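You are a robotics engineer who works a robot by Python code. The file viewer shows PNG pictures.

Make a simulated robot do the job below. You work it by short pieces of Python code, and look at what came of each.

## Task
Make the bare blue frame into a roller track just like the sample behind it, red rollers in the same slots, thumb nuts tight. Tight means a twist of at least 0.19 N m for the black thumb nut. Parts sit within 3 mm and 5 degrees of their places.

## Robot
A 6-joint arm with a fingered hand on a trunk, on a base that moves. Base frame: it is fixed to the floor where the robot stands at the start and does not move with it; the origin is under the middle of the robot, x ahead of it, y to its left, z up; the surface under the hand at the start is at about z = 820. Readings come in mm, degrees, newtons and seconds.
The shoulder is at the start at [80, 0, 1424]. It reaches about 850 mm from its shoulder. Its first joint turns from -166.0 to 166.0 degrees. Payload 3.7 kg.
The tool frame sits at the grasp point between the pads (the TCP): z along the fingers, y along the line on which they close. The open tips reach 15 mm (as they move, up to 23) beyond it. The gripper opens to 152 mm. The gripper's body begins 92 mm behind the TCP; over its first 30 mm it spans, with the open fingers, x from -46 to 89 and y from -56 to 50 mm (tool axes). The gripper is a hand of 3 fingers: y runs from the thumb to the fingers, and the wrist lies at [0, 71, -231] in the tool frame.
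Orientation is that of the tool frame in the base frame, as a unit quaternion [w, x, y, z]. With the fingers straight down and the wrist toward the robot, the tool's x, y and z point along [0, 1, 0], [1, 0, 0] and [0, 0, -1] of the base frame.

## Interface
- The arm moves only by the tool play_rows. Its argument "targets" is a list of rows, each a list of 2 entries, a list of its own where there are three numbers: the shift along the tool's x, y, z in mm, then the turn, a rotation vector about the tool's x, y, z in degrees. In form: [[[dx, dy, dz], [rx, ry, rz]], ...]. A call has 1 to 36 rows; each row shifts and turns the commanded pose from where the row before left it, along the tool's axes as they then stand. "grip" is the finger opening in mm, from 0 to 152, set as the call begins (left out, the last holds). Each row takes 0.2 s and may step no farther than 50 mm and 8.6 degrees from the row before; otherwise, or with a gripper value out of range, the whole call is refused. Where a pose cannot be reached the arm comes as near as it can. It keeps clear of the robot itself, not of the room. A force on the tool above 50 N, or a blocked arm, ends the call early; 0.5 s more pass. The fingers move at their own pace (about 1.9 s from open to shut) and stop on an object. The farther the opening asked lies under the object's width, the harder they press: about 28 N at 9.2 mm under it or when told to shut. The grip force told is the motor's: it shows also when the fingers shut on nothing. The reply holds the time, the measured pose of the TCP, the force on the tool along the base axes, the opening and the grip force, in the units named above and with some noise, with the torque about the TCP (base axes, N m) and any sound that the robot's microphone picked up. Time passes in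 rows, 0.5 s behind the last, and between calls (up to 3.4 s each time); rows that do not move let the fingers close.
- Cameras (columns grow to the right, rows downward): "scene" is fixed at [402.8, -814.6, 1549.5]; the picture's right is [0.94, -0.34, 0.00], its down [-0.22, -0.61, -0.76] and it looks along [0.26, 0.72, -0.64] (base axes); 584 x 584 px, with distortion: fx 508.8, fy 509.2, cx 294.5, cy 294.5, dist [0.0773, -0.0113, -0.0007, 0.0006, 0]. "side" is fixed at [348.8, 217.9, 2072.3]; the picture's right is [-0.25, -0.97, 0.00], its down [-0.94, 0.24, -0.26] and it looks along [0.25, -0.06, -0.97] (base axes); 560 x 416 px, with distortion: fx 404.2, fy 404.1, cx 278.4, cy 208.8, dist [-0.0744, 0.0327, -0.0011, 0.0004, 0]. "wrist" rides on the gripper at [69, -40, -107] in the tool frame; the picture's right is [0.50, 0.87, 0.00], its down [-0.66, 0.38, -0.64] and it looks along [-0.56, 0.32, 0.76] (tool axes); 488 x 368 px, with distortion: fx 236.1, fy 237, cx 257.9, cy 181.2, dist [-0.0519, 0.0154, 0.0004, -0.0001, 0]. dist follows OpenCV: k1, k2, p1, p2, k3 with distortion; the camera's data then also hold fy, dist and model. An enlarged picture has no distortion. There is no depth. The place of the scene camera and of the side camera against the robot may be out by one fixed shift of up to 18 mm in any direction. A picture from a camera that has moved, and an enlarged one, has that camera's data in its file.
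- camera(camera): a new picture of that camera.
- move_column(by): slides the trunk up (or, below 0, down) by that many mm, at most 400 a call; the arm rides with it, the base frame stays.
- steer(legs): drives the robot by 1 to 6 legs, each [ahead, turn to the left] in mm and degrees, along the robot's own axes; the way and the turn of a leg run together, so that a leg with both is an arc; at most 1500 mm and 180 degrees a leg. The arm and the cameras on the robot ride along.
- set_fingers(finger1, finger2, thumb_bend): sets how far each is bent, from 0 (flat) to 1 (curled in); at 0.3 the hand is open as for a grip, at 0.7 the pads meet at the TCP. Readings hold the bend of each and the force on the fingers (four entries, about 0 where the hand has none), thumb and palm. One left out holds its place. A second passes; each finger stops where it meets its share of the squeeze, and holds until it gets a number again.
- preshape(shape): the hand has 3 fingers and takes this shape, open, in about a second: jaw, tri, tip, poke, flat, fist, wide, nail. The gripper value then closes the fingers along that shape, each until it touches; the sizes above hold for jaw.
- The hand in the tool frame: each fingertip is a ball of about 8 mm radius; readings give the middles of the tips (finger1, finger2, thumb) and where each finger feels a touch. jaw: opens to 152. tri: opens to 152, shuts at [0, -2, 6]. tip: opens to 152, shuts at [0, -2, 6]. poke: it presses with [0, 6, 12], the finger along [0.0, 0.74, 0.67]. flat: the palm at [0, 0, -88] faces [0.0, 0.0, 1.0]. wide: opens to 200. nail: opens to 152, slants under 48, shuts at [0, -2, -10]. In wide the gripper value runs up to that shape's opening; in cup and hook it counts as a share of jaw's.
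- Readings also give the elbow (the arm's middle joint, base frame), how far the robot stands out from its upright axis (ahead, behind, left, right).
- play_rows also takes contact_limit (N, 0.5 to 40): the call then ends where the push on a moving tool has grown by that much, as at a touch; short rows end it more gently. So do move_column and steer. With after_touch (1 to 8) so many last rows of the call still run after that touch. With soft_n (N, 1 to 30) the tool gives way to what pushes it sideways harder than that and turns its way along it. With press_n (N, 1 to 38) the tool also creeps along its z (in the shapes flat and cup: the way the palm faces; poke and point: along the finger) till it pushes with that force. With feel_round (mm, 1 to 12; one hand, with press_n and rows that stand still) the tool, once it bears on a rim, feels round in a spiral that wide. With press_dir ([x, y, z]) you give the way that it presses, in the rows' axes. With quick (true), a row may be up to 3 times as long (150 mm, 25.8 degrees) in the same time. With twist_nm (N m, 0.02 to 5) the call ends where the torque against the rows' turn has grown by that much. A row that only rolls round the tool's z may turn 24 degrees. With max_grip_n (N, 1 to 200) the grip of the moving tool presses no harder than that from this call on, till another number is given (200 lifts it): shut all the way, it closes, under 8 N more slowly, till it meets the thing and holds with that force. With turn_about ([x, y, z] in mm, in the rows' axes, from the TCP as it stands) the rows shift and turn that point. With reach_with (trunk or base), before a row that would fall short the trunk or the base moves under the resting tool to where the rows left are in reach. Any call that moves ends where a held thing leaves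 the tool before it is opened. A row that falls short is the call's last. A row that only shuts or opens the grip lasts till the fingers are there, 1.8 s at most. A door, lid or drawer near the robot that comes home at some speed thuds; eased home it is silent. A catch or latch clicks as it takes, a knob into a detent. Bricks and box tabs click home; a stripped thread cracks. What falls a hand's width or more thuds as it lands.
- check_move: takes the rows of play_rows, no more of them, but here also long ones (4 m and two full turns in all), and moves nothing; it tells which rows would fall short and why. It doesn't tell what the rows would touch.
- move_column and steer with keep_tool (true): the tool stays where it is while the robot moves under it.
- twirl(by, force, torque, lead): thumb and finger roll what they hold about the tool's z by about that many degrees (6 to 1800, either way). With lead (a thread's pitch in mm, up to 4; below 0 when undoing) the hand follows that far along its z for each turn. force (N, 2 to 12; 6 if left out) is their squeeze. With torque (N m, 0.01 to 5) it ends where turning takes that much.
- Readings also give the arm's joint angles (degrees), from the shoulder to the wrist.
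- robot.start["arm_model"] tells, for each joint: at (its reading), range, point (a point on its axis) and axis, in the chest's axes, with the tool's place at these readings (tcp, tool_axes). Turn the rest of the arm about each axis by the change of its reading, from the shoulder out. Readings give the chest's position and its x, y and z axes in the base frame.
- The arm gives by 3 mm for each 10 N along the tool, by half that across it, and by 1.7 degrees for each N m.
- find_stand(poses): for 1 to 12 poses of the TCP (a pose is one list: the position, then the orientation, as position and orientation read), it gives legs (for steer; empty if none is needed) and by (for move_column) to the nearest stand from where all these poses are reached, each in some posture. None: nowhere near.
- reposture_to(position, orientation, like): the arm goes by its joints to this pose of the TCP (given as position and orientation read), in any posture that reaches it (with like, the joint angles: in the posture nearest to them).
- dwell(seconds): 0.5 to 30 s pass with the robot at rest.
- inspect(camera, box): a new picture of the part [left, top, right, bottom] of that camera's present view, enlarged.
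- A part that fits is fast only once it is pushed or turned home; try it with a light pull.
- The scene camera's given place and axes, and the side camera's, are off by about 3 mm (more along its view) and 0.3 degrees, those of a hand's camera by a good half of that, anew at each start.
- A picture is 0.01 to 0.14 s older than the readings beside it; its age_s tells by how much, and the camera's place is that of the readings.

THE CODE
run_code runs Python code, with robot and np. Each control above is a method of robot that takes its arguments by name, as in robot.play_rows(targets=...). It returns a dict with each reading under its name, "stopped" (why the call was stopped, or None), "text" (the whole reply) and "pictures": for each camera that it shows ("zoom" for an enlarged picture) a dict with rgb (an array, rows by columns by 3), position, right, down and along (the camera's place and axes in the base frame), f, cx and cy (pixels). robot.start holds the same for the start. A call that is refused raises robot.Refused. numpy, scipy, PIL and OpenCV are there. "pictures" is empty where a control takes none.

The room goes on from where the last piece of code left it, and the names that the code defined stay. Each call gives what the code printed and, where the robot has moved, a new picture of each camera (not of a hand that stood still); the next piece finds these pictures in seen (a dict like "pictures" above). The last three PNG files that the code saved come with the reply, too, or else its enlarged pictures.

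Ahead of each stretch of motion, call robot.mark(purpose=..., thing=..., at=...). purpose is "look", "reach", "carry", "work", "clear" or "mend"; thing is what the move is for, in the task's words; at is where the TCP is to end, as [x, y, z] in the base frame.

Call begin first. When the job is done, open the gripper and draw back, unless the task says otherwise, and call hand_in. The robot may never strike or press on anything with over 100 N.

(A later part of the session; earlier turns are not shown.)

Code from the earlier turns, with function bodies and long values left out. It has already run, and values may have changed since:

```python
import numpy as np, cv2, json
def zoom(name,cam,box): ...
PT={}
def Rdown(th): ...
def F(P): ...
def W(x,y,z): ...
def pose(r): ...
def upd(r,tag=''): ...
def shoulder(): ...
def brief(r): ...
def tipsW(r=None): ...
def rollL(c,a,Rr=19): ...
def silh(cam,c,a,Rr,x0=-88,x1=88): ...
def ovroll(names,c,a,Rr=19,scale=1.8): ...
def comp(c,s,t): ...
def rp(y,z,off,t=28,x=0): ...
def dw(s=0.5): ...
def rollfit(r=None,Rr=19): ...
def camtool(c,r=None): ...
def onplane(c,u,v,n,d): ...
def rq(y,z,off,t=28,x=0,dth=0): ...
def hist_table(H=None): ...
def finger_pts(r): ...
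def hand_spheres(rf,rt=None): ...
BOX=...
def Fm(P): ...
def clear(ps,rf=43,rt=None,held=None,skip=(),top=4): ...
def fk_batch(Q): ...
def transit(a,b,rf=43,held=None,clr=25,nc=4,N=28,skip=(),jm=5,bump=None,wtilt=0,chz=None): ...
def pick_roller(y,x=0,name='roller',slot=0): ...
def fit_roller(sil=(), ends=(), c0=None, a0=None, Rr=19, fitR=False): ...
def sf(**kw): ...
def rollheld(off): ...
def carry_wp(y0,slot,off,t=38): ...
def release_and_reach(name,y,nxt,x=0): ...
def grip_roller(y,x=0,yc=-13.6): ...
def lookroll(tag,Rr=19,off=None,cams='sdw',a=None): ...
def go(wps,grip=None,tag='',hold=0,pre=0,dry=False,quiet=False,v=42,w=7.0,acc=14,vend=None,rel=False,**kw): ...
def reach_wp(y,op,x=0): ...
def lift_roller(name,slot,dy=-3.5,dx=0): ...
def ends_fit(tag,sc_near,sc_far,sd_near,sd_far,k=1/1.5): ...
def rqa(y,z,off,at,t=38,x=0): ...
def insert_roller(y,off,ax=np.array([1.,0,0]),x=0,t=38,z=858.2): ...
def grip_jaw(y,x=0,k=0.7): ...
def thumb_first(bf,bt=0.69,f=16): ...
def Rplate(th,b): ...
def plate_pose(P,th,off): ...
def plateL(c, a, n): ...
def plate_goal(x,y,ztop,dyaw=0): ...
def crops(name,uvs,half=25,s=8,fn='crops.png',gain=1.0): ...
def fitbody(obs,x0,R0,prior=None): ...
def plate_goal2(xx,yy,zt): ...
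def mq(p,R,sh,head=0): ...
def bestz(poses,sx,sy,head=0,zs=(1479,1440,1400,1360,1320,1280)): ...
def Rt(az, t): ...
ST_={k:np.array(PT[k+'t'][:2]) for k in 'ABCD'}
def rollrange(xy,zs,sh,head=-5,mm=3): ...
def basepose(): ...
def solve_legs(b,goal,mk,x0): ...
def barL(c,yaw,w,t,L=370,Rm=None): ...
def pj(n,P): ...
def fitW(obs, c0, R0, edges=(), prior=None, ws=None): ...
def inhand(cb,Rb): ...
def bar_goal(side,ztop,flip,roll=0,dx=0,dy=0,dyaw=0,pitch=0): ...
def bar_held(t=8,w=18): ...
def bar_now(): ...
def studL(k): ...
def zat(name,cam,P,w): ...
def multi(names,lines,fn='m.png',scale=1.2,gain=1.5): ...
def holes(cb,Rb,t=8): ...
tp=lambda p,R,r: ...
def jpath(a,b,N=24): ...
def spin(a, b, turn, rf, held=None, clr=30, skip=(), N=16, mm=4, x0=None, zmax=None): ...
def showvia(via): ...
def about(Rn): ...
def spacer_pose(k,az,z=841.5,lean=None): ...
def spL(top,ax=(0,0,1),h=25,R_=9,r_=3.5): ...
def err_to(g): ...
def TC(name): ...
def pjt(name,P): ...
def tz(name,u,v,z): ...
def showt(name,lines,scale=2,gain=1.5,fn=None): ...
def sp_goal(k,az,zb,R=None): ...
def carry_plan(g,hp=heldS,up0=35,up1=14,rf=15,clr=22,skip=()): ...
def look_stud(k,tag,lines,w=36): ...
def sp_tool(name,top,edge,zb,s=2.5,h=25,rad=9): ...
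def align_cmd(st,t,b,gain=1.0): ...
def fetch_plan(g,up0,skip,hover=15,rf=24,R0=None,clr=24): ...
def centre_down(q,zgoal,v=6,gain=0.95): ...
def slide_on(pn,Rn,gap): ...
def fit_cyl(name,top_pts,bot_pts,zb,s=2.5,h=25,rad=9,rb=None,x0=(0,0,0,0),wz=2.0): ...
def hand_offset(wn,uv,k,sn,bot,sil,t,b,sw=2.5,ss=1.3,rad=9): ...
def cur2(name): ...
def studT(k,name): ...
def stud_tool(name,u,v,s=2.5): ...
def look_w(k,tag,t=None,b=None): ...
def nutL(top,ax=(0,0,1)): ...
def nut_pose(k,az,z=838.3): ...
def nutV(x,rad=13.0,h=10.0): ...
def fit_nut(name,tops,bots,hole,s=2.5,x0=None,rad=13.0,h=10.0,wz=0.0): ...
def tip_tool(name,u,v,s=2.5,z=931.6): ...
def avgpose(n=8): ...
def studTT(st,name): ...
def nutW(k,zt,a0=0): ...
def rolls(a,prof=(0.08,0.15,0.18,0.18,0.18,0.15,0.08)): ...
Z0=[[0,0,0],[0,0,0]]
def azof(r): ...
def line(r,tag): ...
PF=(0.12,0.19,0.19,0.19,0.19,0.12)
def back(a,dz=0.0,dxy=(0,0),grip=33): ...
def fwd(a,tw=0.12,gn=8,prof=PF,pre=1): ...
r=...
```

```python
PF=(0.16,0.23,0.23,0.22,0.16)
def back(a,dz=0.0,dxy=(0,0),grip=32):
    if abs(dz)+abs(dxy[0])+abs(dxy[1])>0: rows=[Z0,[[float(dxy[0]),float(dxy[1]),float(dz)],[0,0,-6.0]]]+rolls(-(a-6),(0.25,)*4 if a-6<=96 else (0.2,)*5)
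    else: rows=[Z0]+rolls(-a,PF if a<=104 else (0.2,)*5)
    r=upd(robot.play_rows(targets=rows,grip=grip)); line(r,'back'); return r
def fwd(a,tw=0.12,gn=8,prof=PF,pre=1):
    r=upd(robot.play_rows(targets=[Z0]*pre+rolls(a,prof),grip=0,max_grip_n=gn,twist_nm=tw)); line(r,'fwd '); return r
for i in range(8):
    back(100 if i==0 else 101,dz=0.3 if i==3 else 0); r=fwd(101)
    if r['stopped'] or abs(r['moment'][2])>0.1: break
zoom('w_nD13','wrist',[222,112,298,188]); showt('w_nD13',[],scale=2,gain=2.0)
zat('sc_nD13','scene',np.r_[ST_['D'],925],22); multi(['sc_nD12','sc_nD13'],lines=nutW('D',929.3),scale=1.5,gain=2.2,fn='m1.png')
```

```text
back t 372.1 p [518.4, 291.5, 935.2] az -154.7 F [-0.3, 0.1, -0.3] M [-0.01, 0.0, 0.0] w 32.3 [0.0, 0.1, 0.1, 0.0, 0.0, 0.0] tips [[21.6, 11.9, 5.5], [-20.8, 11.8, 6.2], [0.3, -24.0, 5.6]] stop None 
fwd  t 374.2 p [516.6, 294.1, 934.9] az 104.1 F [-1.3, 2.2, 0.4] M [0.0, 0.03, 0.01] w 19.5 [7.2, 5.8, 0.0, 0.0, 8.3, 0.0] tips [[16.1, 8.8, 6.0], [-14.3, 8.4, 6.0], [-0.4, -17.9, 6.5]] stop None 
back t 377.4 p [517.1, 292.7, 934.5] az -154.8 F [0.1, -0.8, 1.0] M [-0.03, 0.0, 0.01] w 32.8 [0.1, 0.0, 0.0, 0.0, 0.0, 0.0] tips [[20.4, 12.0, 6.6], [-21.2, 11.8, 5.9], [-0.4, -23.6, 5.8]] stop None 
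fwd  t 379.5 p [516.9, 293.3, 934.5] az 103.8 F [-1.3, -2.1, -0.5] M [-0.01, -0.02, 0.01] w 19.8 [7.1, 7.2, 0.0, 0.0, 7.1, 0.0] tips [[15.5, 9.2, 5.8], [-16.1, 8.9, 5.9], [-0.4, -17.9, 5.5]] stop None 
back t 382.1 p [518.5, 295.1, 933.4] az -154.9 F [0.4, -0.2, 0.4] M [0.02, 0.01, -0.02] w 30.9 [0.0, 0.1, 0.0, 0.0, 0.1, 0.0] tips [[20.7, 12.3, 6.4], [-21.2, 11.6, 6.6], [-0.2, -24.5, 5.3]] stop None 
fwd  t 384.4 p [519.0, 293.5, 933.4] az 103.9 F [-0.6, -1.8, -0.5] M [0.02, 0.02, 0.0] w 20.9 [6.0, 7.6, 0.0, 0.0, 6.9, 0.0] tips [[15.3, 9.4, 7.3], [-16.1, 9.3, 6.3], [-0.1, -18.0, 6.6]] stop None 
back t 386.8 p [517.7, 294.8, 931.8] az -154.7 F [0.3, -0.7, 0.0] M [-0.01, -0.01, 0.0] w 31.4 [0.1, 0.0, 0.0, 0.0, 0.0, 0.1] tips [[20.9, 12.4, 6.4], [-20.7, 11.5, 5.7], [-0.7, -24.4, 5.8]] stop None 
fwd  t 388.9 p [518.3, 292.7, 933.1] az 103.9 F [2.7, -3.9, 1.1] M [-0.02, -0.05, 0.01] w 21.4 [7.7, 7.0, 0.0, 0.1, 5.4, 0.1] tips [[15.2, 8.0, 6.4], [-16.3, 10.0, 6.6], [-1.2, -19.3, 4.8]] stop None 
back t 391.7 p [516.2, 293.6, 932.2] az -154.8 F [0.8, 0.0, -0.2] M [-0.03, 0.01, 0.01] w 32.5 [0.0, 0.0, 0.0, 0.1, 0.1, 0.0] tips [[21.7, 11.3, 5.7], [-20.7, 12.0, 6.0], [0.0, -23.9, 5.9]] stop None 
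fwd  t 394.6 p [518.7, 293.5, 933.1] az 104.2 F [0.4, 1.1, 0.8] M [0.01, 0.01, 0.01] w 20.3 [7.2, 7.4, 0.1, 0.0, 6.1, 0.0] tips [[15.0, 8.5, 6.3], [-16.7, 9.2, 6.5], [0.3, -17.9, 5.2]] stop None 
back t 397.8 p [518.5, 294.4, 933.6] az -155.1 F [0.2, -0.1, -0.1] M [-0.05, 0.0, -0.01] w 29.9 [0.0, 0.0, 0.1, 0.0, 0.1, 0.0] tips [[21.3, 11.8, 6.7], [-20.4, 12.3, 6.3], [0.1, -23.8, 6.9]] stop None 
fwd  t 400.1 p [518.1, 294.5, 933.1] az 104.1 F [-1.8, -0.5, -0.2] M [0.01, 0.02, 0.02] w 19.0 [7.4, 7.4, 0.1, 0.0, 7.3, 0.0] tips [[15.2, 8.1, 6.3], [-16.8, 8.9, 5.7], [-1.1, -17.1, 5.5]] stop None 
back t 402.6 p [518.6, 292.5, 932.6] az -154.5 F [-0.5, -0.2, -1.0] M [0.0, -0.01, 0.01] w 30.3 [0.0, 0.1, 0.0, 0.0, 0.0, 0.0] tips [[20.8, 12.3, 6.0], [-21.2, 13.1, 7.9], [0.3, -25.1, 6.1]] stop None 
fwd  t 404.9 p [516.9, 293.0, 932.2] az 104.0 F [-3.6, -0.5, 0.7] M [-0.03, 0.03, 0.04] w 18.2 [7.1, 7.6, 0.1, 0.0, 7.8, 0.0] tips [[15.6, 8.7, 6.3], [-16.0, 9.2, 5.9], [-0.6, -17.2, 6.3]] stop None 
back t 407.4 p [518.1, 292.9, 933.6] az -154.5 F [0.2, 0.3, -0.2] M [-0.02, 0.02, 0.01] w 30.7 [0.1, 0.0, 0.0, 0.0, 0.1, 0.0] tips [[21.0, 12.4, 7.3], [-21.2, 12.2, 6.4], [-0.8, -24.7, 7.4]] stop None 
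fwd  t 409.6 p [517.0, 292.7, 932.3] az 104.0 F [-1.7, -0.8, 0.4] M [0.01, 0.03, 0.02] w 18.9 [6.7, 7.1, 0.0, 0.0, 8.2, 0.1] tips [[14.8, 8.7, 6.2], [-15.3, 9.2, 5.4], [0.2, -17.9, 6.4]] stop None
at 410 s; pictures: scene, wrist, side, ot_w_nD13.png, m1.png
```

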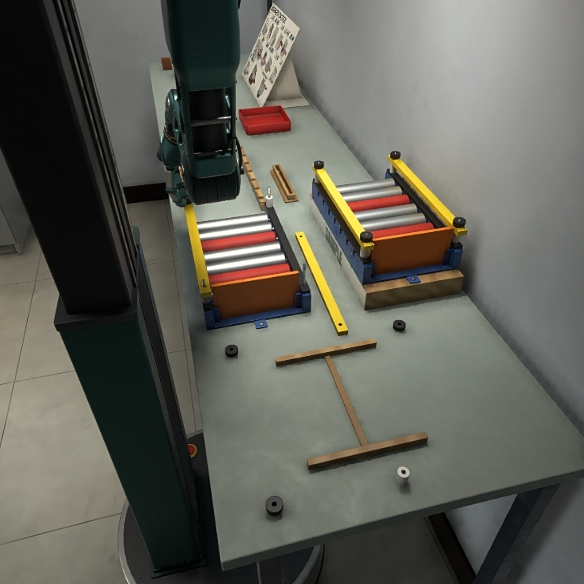

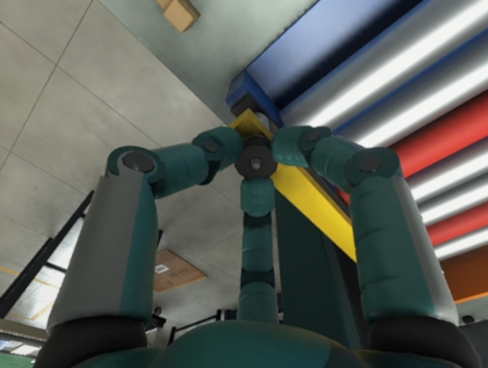

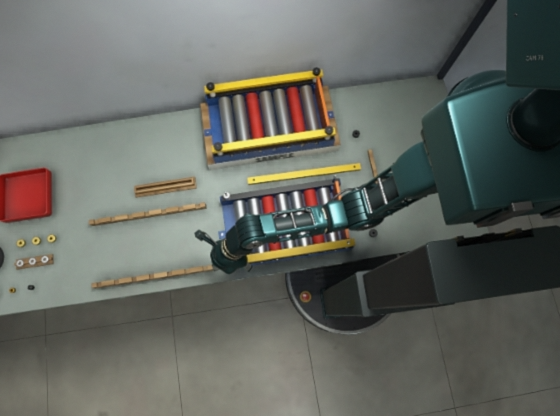

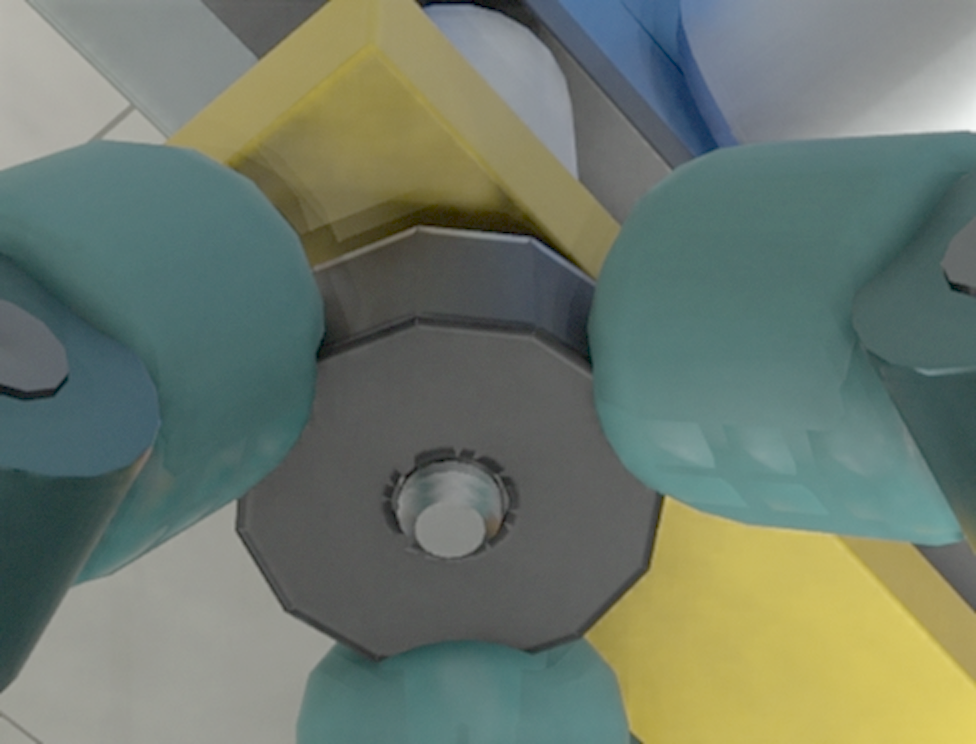

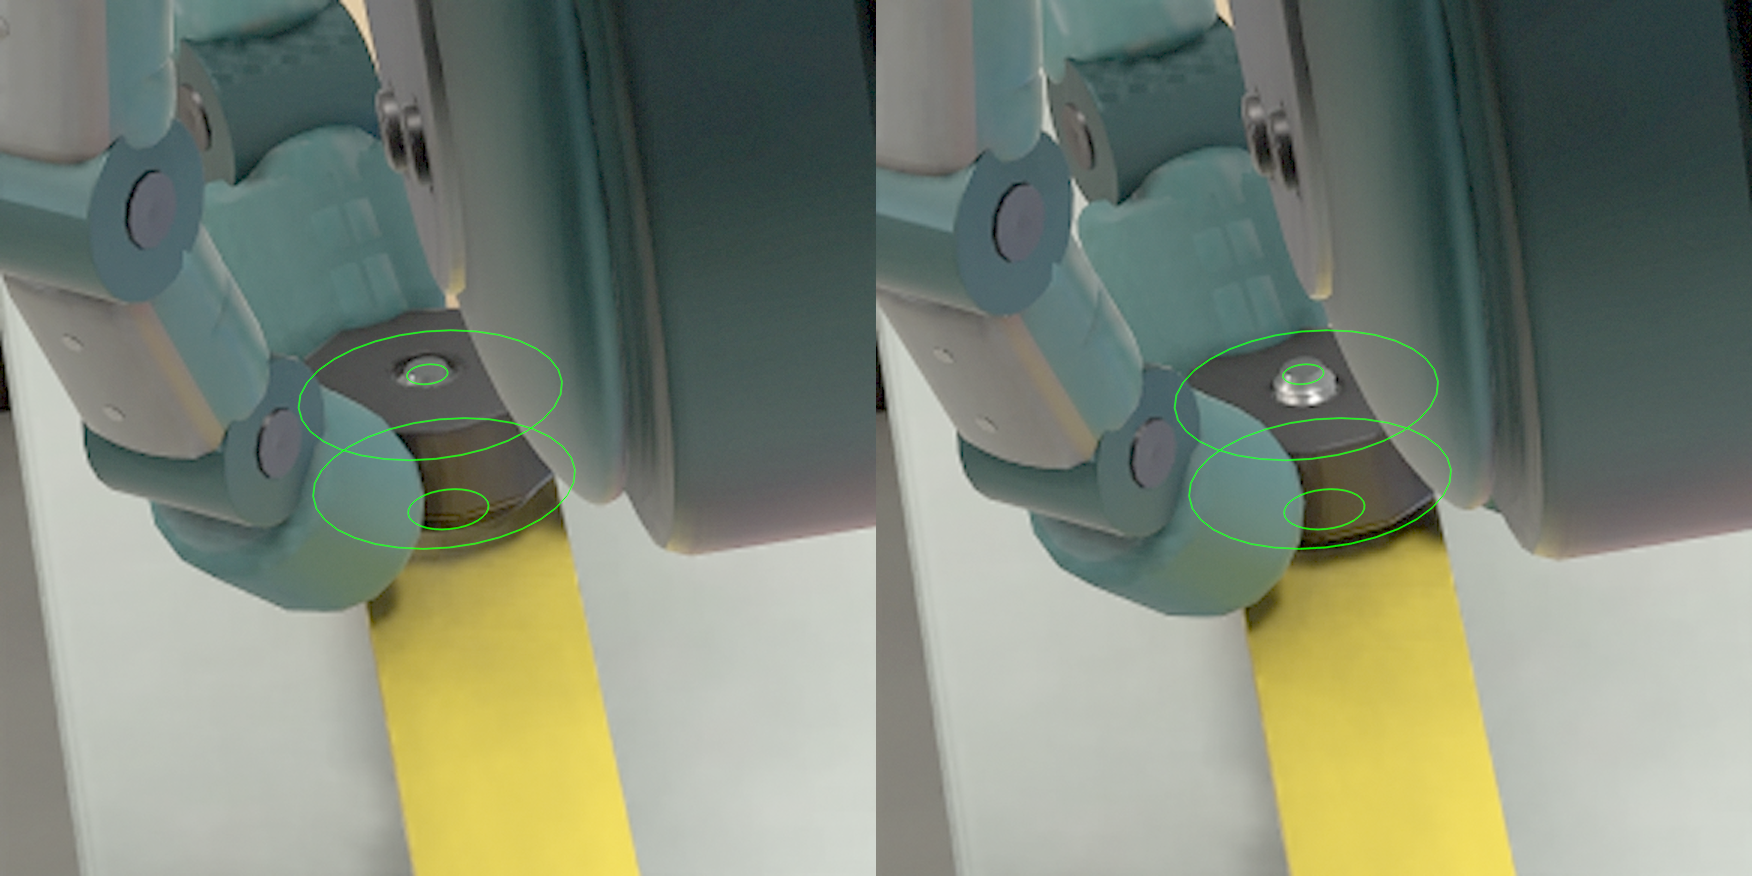

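```python
for i in range(5):
    back(101); r=fwd(101)
    if r['stopped'] or abs(r['moment'][2])>0.08: break
print(r['text'])
zoom('w_nD14','wrist',[222,112,298,188]); showt('w_nD14',[],scale=2,gain=2.0)
zat('sc_nD14','scene',np.r_[ST_['D'],925],22); multi(['sc_nD13','sc_nD14'],lines=nutW('D',929.3),scale=1.5,gain=2.2,fn='m1.png')
```

```text
back t 412.1 p [516.8, 295.2, 933.4] az -154.4 F [-0.4, 0.0, 0.5] M [-0.01, -0.03, -0.05] w 30.4 [0.0, 0.1, 0.1, 0.1, 0.1, 0.0] tips [[21.2, 11.3, 6.0], [-20.2, 11.8, 6.1], [0.6, -23.3, 5.8]] stop None 
fwd  t 414.4 p [517.3, 295.0, 932.9] az 104.0 F [1.9, 1.6, -0.3] M [0.01, -0.01, -0.03] w 20.2 [7.6, 6.9, 0.1, 0.1, 6.5, 0.0] tips [[15.5, 8.3, 6.1], [-16.2, 8.6, 5.2], [0.5, -18.2, 6.1]] stop None 
back t 416.9 p [516.8, 292.5, 933.9] az -154.5 F [-0.4, -0.1, -0.5] M [0.02, 0.01, -0.04] w 31.3 [0.1, 0.1, 0.1, 0.1, 0.0, 0.0] tips [[21.7, 12.2, 5.8], [-21.4, 12.1, 6.4], [0.1, -23.8, 6.4]] stop None 
fwd  t 419.0 p [517.8, 294.7, 933.3] az 103.8 F [-0.2, 1.0, 2.0] M [-0.02, 0.05, -0.01] w 17.7 [7.6, 9.8, 0.1, 0.0, 7.8, 0.0] tips [[15.2, 8.7, 6.3], [-15.7, 8.8, 7.5], [-0.3, -17.0, 6.4]] stop None 
back t 421.4 p [517.8, 294.2, 933.1] az -154.7 F [-0.4, 0.2, -0.4] M [0.0, 0.04, 0.02] w 32.4 [0.1, 0.0, 0.0, 0.1, 0.0, 0.0] tips [[20.8, 12.2, 6.1], [-21.8, 11.8, 6.2], [0.3, -24.5, 6.0]] stop None 
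fwd  t 423.7 p [517.0, 294.3, 933.2] az 104.1 F [-1.5, 0.2, 0.2] M [-0.03, 0.0, 0.04] w 20.4 [5.0, 5.6, 0.0, 0.0, 4.7, 0.0] tips [[14.6, 8.5, 5.8], [-16.1, 9.4, 6.3], [0.4, -18.9, 5.5]] stop None 
back t 426.2 p [518.0, 294.1, 934.2] az -154.7 F [-0.6, 0.3, 0.4] M [-0.02, -0.02, 0.02] w 31.1 [0.0, 0.0, 0.0, 0.0, 0.1, 0.0] tips [[20.8, 12.7, 5.6], [-21.0, 12.3, 5.3], [0.1, -24.6, 6.1]] stop None 
fwd  t 428.7 p [518.5, 293.1, 934.8] az 117.1 F [-3.6, -1.9, 2.1] M [-0.06, 0.01, -0.04] w 21.2 [6.7, 6.7, 0.0, 0.0, 7.7, 0.0] tips [[14.9, 9.2, 4.9], [-15.3, 8.3, 6.2], [0.7, -18.7, 6.4]] stop stopped in row 6: the torque grew by the amount asked; the commanded pose is now the measured one 
time_s: 428.7
position: [518.5, 293.1, 934.8]
orientation: [0.002, 0.972, 0.234, -0.003]
ft_force: [-3.6, -1.9, 2.1]
moment: [-0.06, 0.01, -0.04]
gripper_width: 21.2
finger_force: 8.3
shape: tip
bend: [0.65, 0.65, 0.64]
finger forces: [6.7, 6.7, 0.0, 0.0, 7.7, 0.0]
fingertips: [[14.9, 9.2, 4.9], [-15.3, 8.3, 6.2], [0.7, -18.7, 6.4]]
touch: [[10.8, 4.4, 6.9], [-11.8, 5.0, 7.2], [0.3, -12.6, 6.5]]
joint angles: [-92.9, 12.1, 0.0, 88.9, 21.7, -67.2, 146.1]
elbow: [529.7, -35.8, 1147.6]
joints allow a turn about the tool's z of: [20.0, -100.0]
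trunk travel left (down, up): [-836.0, 4.0]
robot x, y, heading: [442.5, -129.3, -7.4]
stands out: [268.0, 268.0, 528.0, 304.0]
chest position: [443.3, -126.9, 1474.7]
chest axes: [[0.9917, -0.1284, -0.0005], [0.1284, 0.9917, 0.0], [0.0005, -0.0001, 1.0]]
stopped in row 6: the torque grew by the amount asked; the commanded pose is now the measured one
at 429 s; pictures: scene, wrist, side, ot_w_nD14.png, m1.png
```

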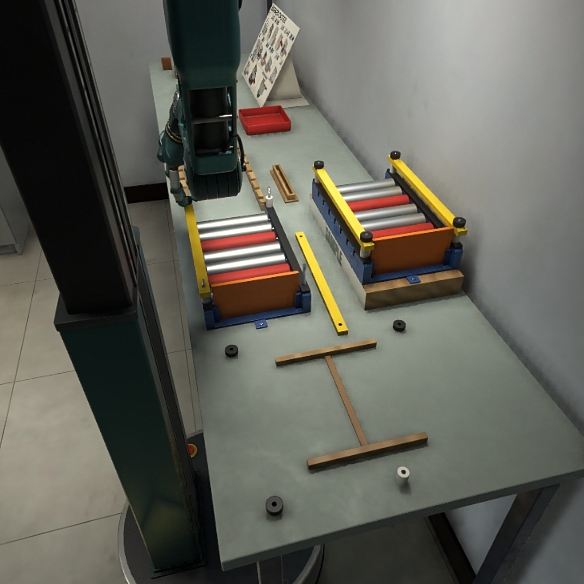

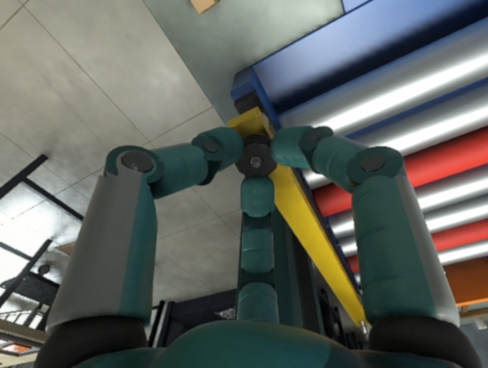

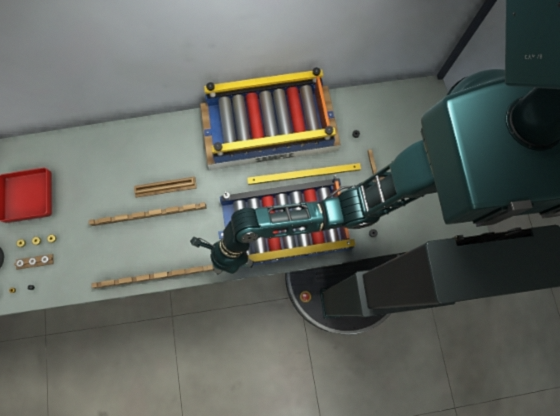

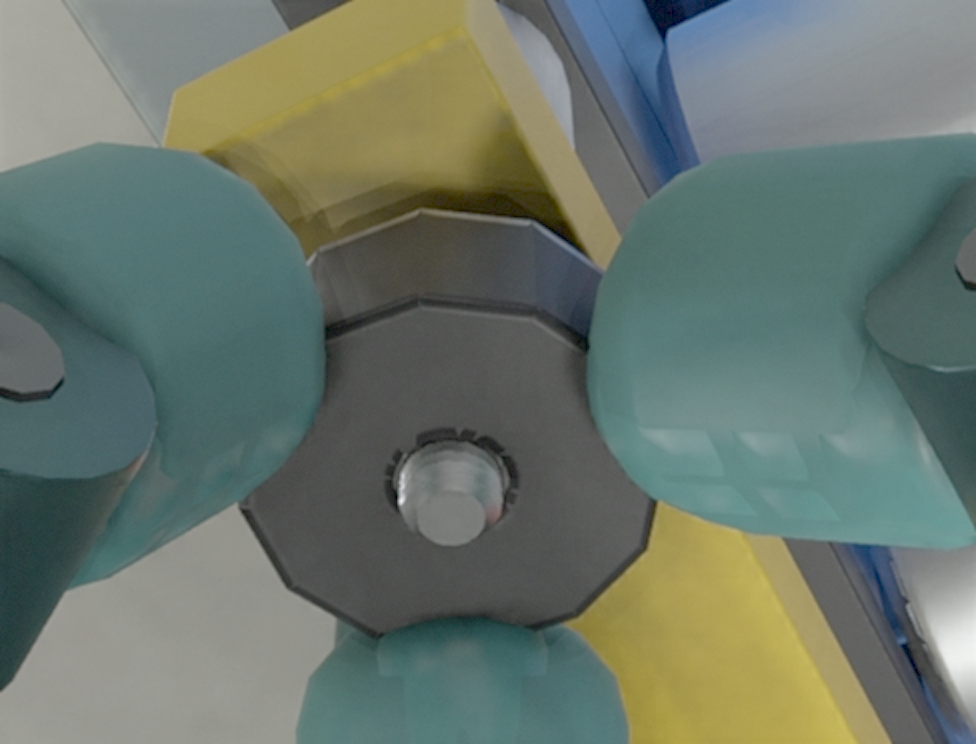

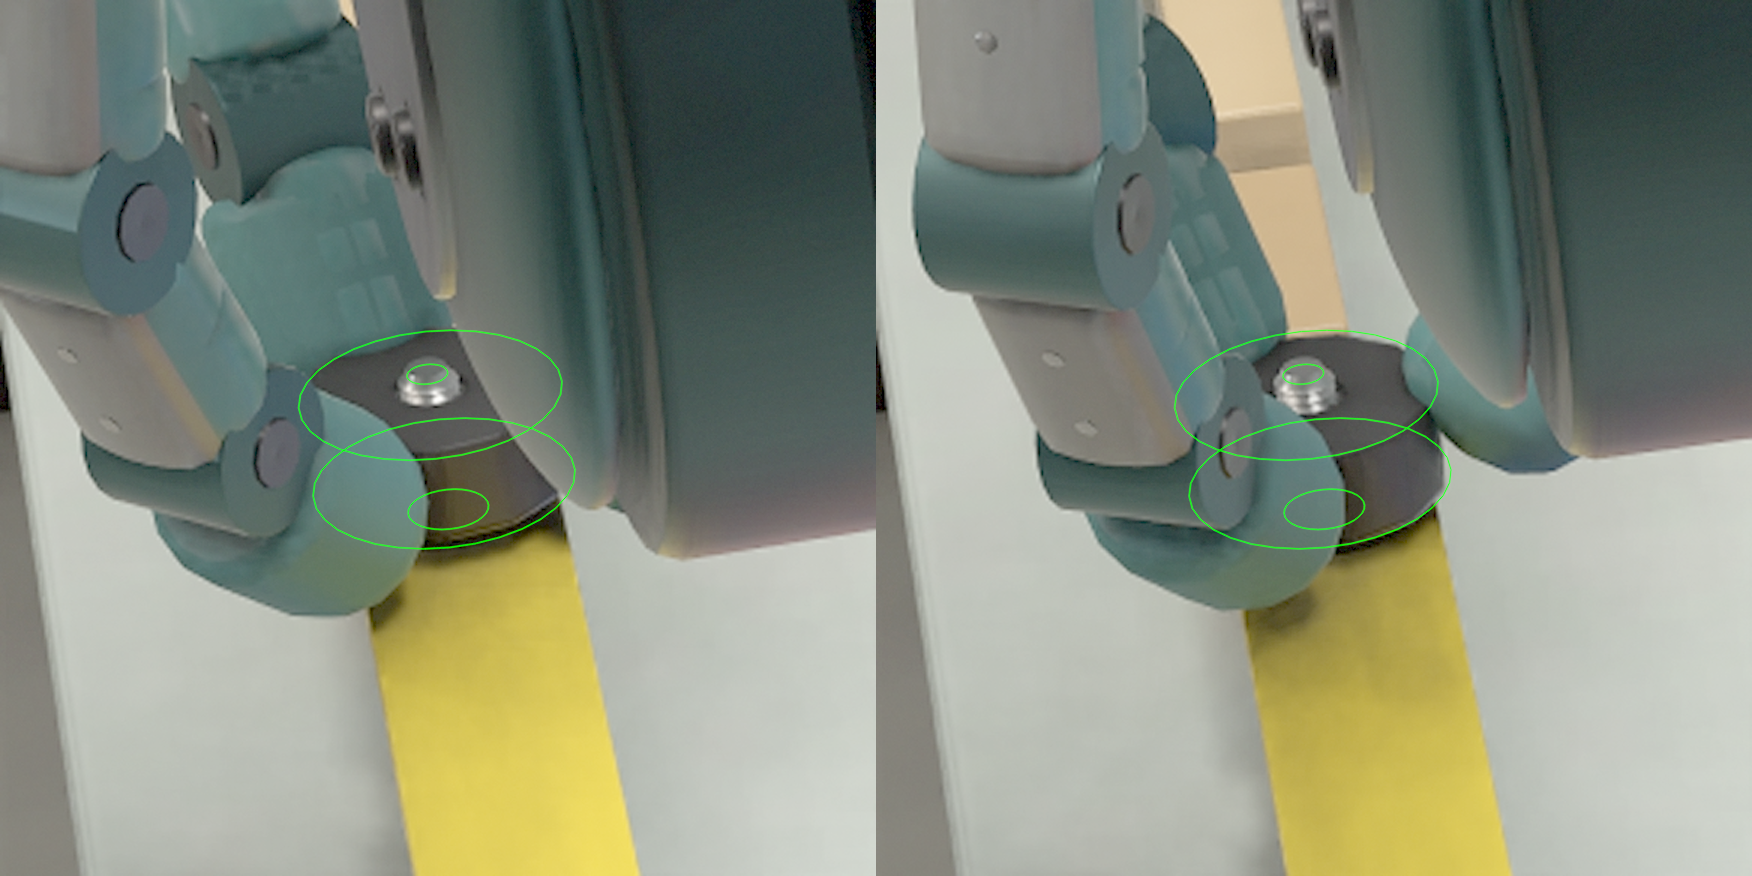

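```python
r=upd(robot.play_rows(targets=[Z0,Z0]+[[[0,0,0],[0,0,2.0]]]*8,grip=0,max_grip_n=18,twist_nm=0.29)); line(r,'tight'); print(r['touch'])
zoom('w_nD15','wrist',[222,112,298,188]); showt('w_nD15',[],scale=2,gain=2.0)
```

```text
tight t 431.9 p [516.8, 294.7, 936.1] az 101.6 F [-2.7, -0.3, 2.9] M [-0.01, 0.03, 0.14] w 20.9 [5.8, 5.3, 0.0, 0.0, 6.6, 0.0] tips [[15.8, 8.4, 5.2], [-15.3, 8.3, 6.2], [-0.4, -16.9, 5.8]] stop None 
[[10.6, 5.9, 8.4], [-10.1, 7.0, 8.1], [1.1, -12.2, 7.3]]
at 432 s; pictures: scene, wrist, side, ot_w_nD15.png
```

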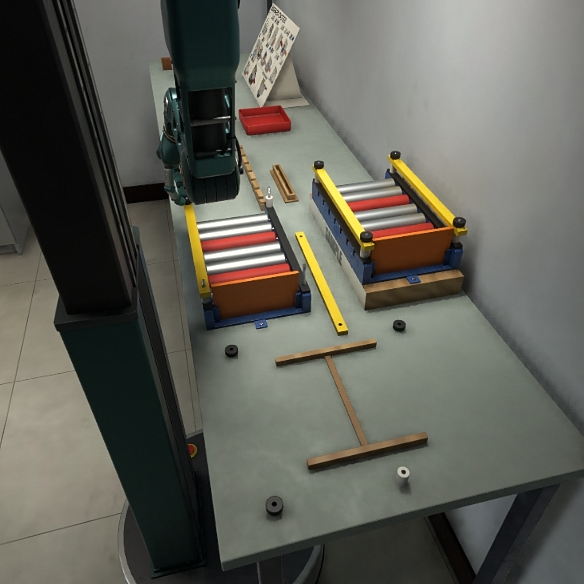

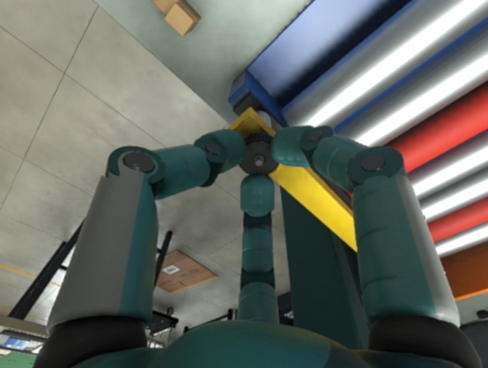

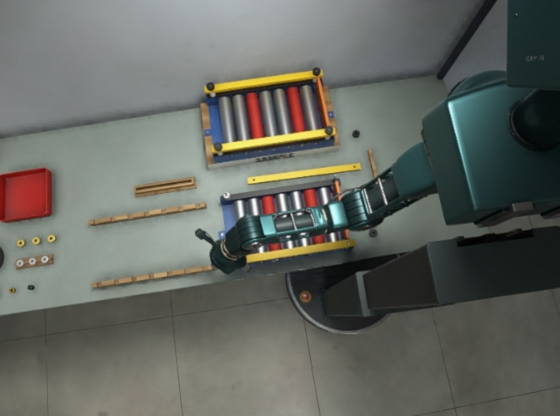

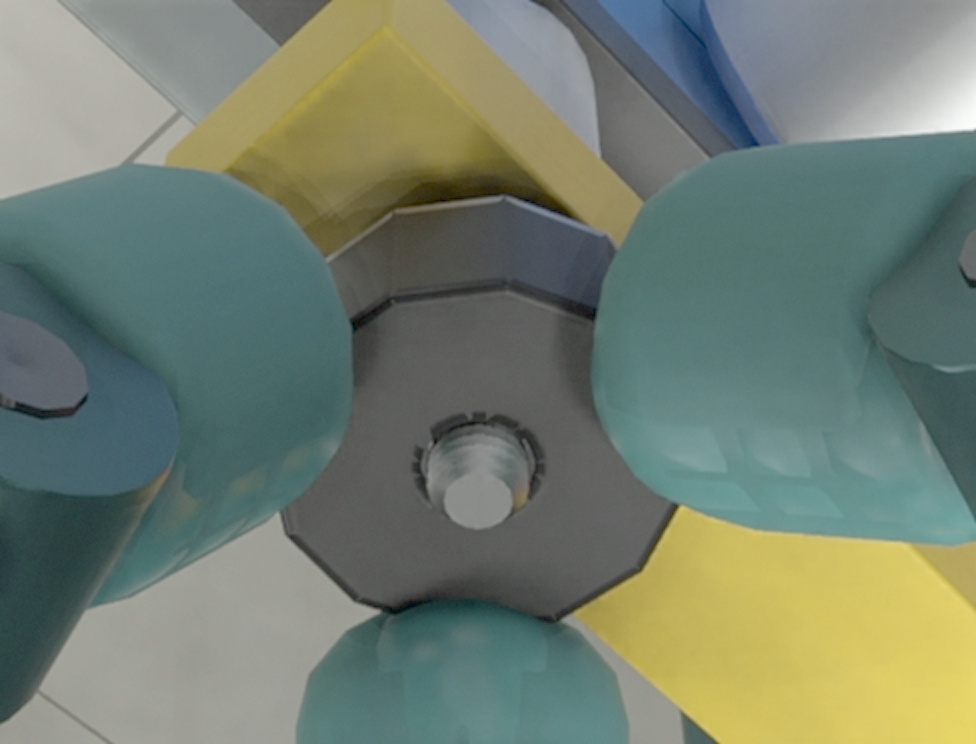

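```python
back(58,dz=2.5)
r=upd(robot.play_rows(targets=[Z0]*4,grip=0,max_grip_n=18)); line(r,'grip'); print(r['touch'],r['finger_force'],r.get('mean force'))
zoom('w_nD16','wrist',[222,112,298,188]); showt('w_nD16',[],scale=2,gain=2.0)
```

```text
back t 435.4 p [518.0, 294.0, 930.8] az 159.2 F [0.4, -0.2, -0.3] M [0.0, -0.01, 0.03] w 31.8 [0.0, 0.0, 0.1, 0.0, 0.0, 0.0] tips [[21.3, 11.9, 6.0], [-19.8, 12.0, 5.9], [0.2, -23.8, 6.1]] stop None 
grip t 437.4 p [517.3, 292.8, 930.1] az 159.1 F [3.0, 1.6, -0.1] M [0.02, -0.02, 0.06] w 21.2 [15.0, 14.6, 0.0, 0.0, 17.4, 0.0] tips [[15.3, 8.0, 5.2], [-15.7, 8.9, 5.2], [-0.4, -17.3, 5.2]] stop None 
[[11.7, 4.8, 5.2], [-11.0, 5.1, 4.4], [-1.1, -12.5, 6.7]] 18.4 [0.04, 0.19, 0.24]
at 437 s; pictures: scene, wrist, side, ot_w_nD16.png
```

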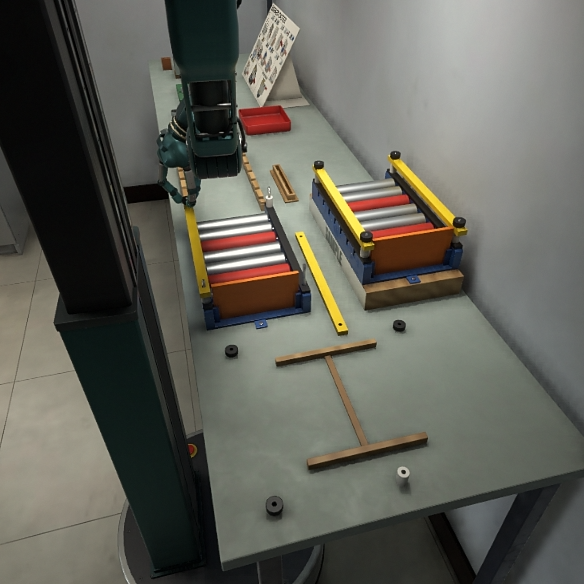

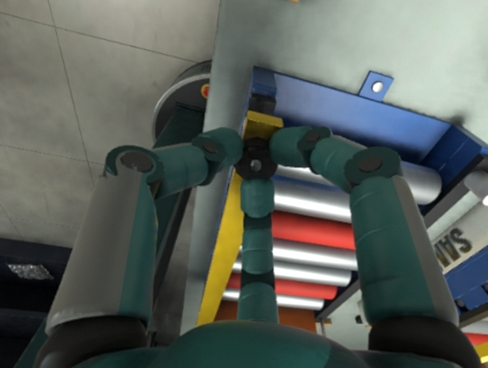

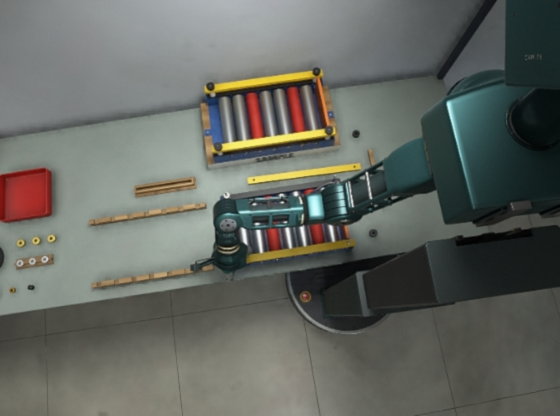

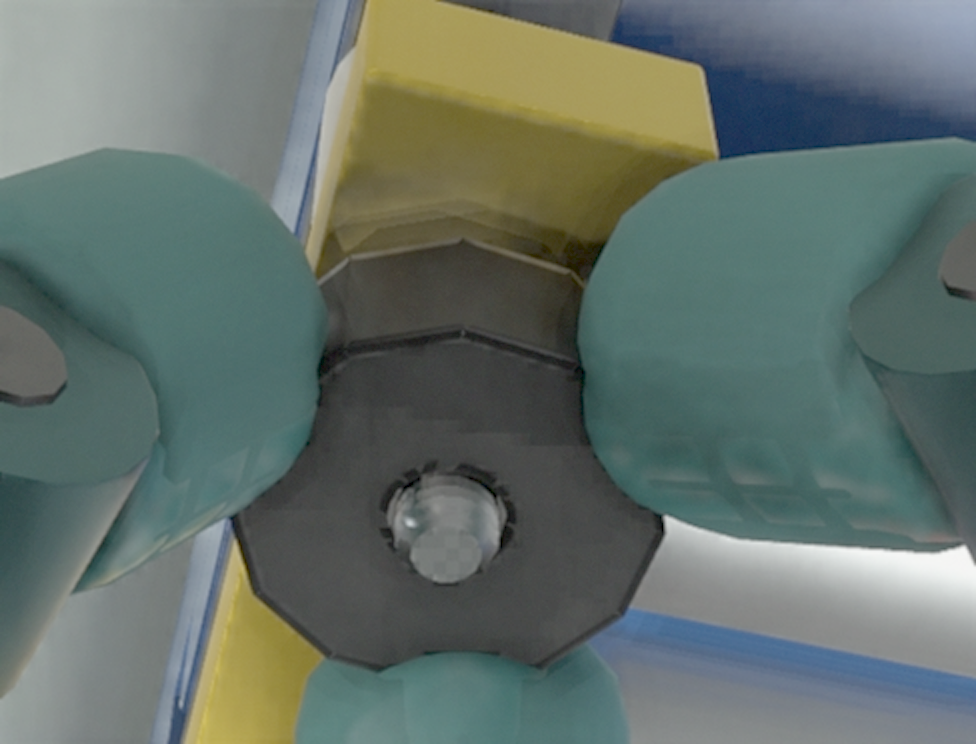

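```python
r=upd(robot.play_rows(targets=[[[0,0,0],[0,0,2.0]]]*24,twist_nm=0.27)); line(r,'tight'); print(r['touch'],r.get('sound')); print(r['text'][-200:])
zoom('w_nD17','wrist',[222,112,298,188]); showt('w_nD17',[],scale=2,gain=2.0)
```

```text
tight t 442.3 p [516.3, 294.1, 929.7] az 141.2 F [-3.0, 0.0, -1.1] M [0.0, 0.0, 0.24] w 21.1 [18.4, 13.7, 0.0, 0.0, 16.9, 0.1] tips [[14.9, 9.1, 5.7], [-15.7, 8.9, 5.2], [0.2, -16.7, 4.9]] stop stopped in row 11: the torque grew by the amount asked; the commanded pose is now the measured one 
[[10.9, 6.0, 6.0], [-9.7, 6.8, 4.9], [1.6, -12.2, 4.8]] None
5, 1476.0]
chest axes: [[0.9917, -0.1283, 0.0005], [0.1283, 0.9917, -0.0001], [-0.0004, 0.0002, 1.0]]
stopped in row 11: the torque grew by the amount asked; the commanded pose is now the measured one
at 442 s; pictures: scene, wrist, side, ot_w_nD17.png
```

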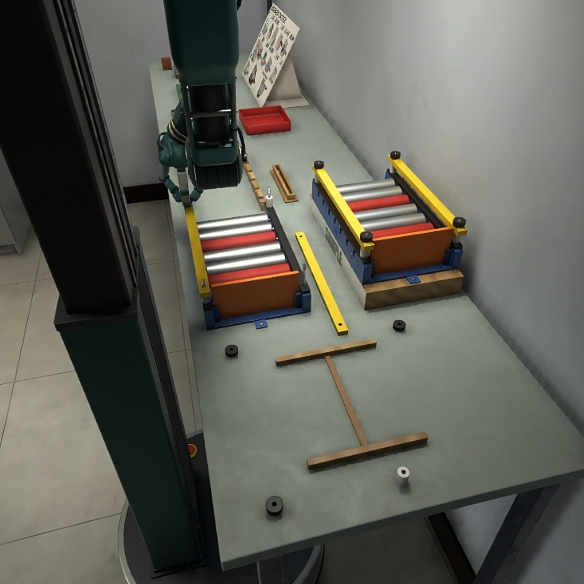

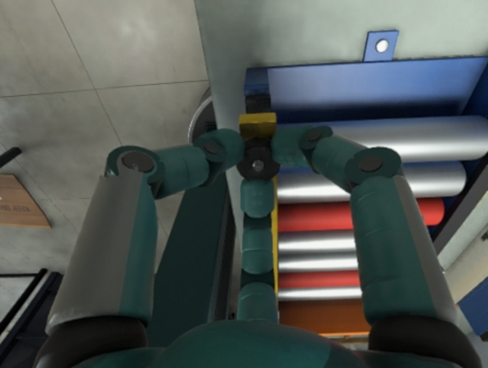

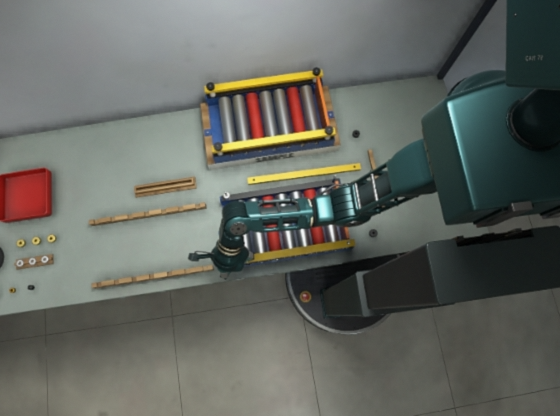

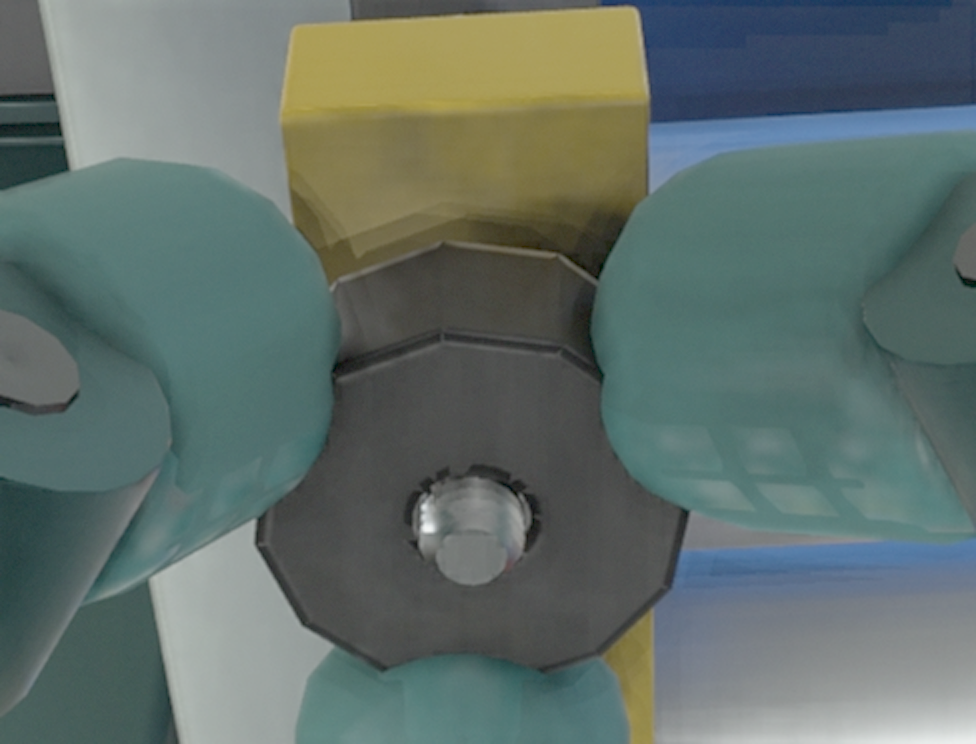

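```python
def rr(dist,cz,z=933,mm=3,step=5):
    azs=np.arange(-180,180,step); out=[]; sh=np.array([0,0,cz*1.0]); res=[]
    for az in azs:
        m,q=mq(np.array([dist,0,z*1.0]),Rdown(az),sh,0); res.append((m,q))
    ok=[m>mm for m,q in res]; q6=[q[6] if q is not None else 0 for m,q in res]; n=len(azs)
    for i in range(n):
        if ok[i] and not(ok[i-1] and abs(q6[i]-q6[i-1])<60):
            j=i
            while j-i<n-1 and ok[(j+1)%n] and abs(q6[(j+1)%n]-q6[j%n])<60: j+=1
            out.append((int(azs[i]),int(azs[i]+step*(j-i)),step*(j-i)))
    return out
for cz in (1475,1425,1375,1325,1275):
    for dist in (200,250,300,350,400,450,500,550,600):
        print(cz,dist,rr(dist,cz))
```

```text
1475 200 [(-85, -75, 10), (75, 85, 10)]
1475 250 [(-90, -35, 55), (35, 90, 55)]
1475 300 [(-95, -10, 85), (10, 95, 85)]
1475 350 [(-100, -10, 90), (10, 100, 90)]
1475 400 [(-105, -10, 95), (10, 105, 95)]
1475 450 [(-135, -10, 125), (10, 135, 125)]
1475 500 [(-95, -10, 85), (10, 95, 85)]
1475 550 [(-55, -10, 45), (10, 55, 45)]
1475 600 []
1425 200 [(-70, -70, 0), (70, 70, 0)]
1425 250 [(-75, -25, 50), (25, 75, 50)]
1425 300 [(-80, -10, 70), (10, 80, 70)]
1425 350 [(-85, -10, 75), (10, 85, 75)]
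1425 400 [(-90, -10, 80), (10, 90, 80)]
1425 450 [(-100, -10, 90), (10, 100, 90)]
1425 500 [(-120, -10, 110), (10, 120, 110)]
1425 550 [(-75, -10, 65), (10, 75, 65)]
1425 600 [(-30, -10, 20), (10, 30, 20)]
1375 200 [(-60, -50, 10), (50, 60, 10)]
1375 250 [(-60, -10, 50), (10, 60, 50)]
1375 300 [(-65, -15, 50), (15, 65, 50)]
1375 350 [(-70, -15, 55), (15, 70, 55)]
1375 400 [(-75, -15, 60), (15, 75, 60)]
1375 450 [(-85, -15, 70), (15, 85, 70)]
1375 500 [(-100, -15, 85), (15, 100, 85)]
1375 550 [(-95, -10, 85), (10, 95, 85)]
1375 600 [(-50, -10, 40), (10, 50, 40)]
1325 200 []
1325 250 []
1325 300 [(-45, -15, 30), (15, 45, 30)]
1325 350 [(-55, -15, 40), (15, 55, 40)]
1325 400 [(-65, -15, 50), (15, 65, 50)]
1325 450 [(-75, -15, 60), (15, 75, 60)]
1325 500 [(-85, -15, 70), (15, 85, 70)]
1325 550 [(-105, -15, 90), (15, 105, 90)]
1325 600 [(-65, -10, 55), (10, 65, 55)]
1275 200 []
1275 250 []
1275 300 []
1275 350 [(-20, -20, 0), (20, 20, 0)]
1275 400 [(-40, -20, 20), (20, 40, 20)]
1275 450 [(-55, -15, 40), (15, 55, 40)]
1275 500 [(-70, -15, 55), (15, 70, 55)]
1275 550 [(-90, -15, 75), (15, 90, 75)]
1275 600 [(-75, -15, 60), (15, 75, 60)]
at 442 s; pictures: none, as the robot has not moved
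```

```python
BOX['nutD']=(np.array([F(np.r_[ST_['D'],0])[0]-13,F(np.r_[ST_['D'],0])[1]-13,916.]),np.array([F(np.r_[ST_['D'],0])[0]+13,F(np.r_[ST_['D'],0])[1]+13,930.]))
print(BOX['spD'],BOX['S3'],BOX['Y1'],PT.keys())
sh,hd=shoulder(); u_=np.array([np.cos(np.radians(hd)),np.sin(np.radians(hd)),0])
def rr2(xy,zs,sh,hd,mm=3,step=4):
    azs=np.arange(-180,180,step); out=[]; ok=[]; q6=[]
    for az in azs:
        ms=[mq(np.r_[xy,z],Rdown(az),sh,hd) for z in zs]; ok.append(min(a[0] for a in ms)>mm); q6.append(ms[0][1][6] if ms[0][1] is not None else 0)
    n=len(azs)
    for i in range(n):
        if ok[i] and not(ok[i-1] and abs(q6[i]-q6[i-1])<60):
            j=i
            while j-i<n-1 and ok[(j+1)%n] and abs(q6[(j+1)%n]-q6[j%n])<60: j+=1
            out.append((int(azs[i]),int(azs[i]+step*(j-i)),'+' if q6[i]>0 else '-'))
    return out
for d in (70,85,100,115):
    s_=sh-d*u_; print('d',d,np.round(s_))
    for nm,xy,zs in [('S3',(684.7,-483),(842,880)),('B',ST_['B'],(900,965)),('Y1',(750,17.7),(836,900)),('far',W(101,0,0)[:2],(918,960)),('N3',(843.7,-186.5),(838,880)),('C',ST_['C'],(931,950))]:
        print('   ',nm,rr2(np.array(xy),zs,s_,hd))
    print('    C low',[ (dz,rr2(np.array(ST_['C']),(931,940),s_-[0,0,dz],hd)[0]) for dz in (25,50)])
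for az in range(-30,15,5): print(az,clear([(np.r_[ST_['B'],900.5],Rdown(az))],rf=22,skip=('studB',),top=3))
```

```text
([np.float64(-109.87773866649974), np.float64(155.7797259152147), 870], [np.float64(-91.87773866649974), np.float64(173.7797259152147), 904.5]) ([np.float64(128.30312582461056), np.float64(-601.674421793385), 820], [np.float64(146.30312582461056), np.float64(-583.674421793385), 846.5]) ([np.float64(142.69895488915498), np.float64(-273.11217402126545), 820], [np.float64(170.69895488915498), np.float64(96.88782597873458), np.float64(833.7155785376342)]) dict_keys(['At', 'Ab', 'Bt', 'Bb', 'Ct', 'Cb', 'Dt', 'Db', 'scr1', 'scr2', 'K1a', 'K1b', 'K2a', 'K2b', 'Y1a', 'Y1b', 'Y2a', 'N1', 'N2', 'N3', 'N4', 'S1', 'S2', 'S3', 'S4', 'R7far', 'R7near', 'R4far', 'R4near', 'Otop1', 'Otop2', 'Y2b', 'Otop3', 'Otop4', 'SmA', 'SmB', 'Smscr'])
d 70 [ 451. -128. 1476.]
    S3 [(-156, -64, '-'), (-48, 44, '+')]
    B [(-64, -8, '-'), (56, 100, '+')]
    Y1 [(-80, 16, '-'), (36, 132, '+')]
    far [(-48, 32, '-'), (56, 132, '+')]
    N3 [(-132, -16, '-'), (0, 112, '+')]
    C [(-52, 48, '-'), (68, 164, '+')]
    C low [(25, (-64, 44, '-')), (50, (-56, 44, '-'))]
d 85 [ 436. -126. 1476.]
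    S3 [(-148, -64, '-'), (-48, 36, '+')]
    B [(-64, 4, '-'), (36, 96, '+')]
    Y1 [(-84, 16, '-'), (36, 136, '+')]
    far [(-52, 32, '-'), (52, 132, '+')]
    N3 [(-116, -16, '-'), (0, 100, '+')]
    C [(-48, 44, '-'), (64, 156, '+')]
    C low [(25, (-60, 44, '-')), (50, (-64, 44, '-'))]
d 100 [ 422. -124. 1476.]
    S3 [(-136, -64, '-'), (-44, 28, '+')]
    B [(-68, 4, '-'), (24, 96, '+')]
    Y1 [(-88, 12, '-'), (32, 136, '+')]
    far [(-52, 28, '-'), (52, 132, '+')]
    N3 [(-104, -16, '-'), (0, 88, '+')]
    C [(-40, 44, '-'), (64, 148, '+')]
    C low [(25, (-56, 44, '-')), (50, (-68, 44, '-'))]
d 115 [ 407. -122. 1476.]
    S3 [(-128, -60, '-'), (-44, 20, '+')]
    B [(-72, 4, '-'), (24, 96, '+')]
    Y1 [(-92, 12, '-'), (32, 136, '+')]
    far [(-56, 28, '-'), (48, 132, '+')]
    N3 [(-92, -16, '-'), (0, 72, '+')]
    C [(-36, 40, '-'), (64, 140, '+')]
    C low [(25, (-48, 40, '-')), (50, (-60, 40, '-'))]
-30 [('plate', (-3.6, 0, 11)), ('barF', (6.5, 0, 23)), ('rollers', (10.4, 0, 23))]
-25 [('plate', (-2.1, 0, 11)), ('barF', (6.5, 0, 23)), ('rollers', (9.7, 0, 23))]
-20 [('plate', (-0.7, 0, 11)), ('barF', (6.5, 0, 23)), ('rollers', (9.3, 0, 23))]
-15 [('plate', (0.6, 0, 11)), ('barF', (6.5, 0, 23)), ('rollers', (9.1, 0, 23))]
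-10 [('plate', (1.8, 0, 11)), ('barF', (6.5, 0, 23)), ('rollers', (9.0, 0, 23))]
-5 [('plate', (2.8, 0, 11)), ('barF', (6.6, 0, 11)), ('rollers', (9.0, 0, 23))]
0 [('plate', (3.8, 0, 11)), ('barF', (6.5, 0, 11)), ('rollers', (9.0, 0, 23))]
5 [('plate', (4.9, 0, 11)), ('barF', (6.5, 0, 11)), ('rollers', (9.0, 0, 23))]
10 [('plate', (4.8, 0, 23)), ('barF', (6.6, 0, 11)), ('rollers', (9.0, 0, 23))]
at 442 s; pictures: none, as the robot has not moved
```

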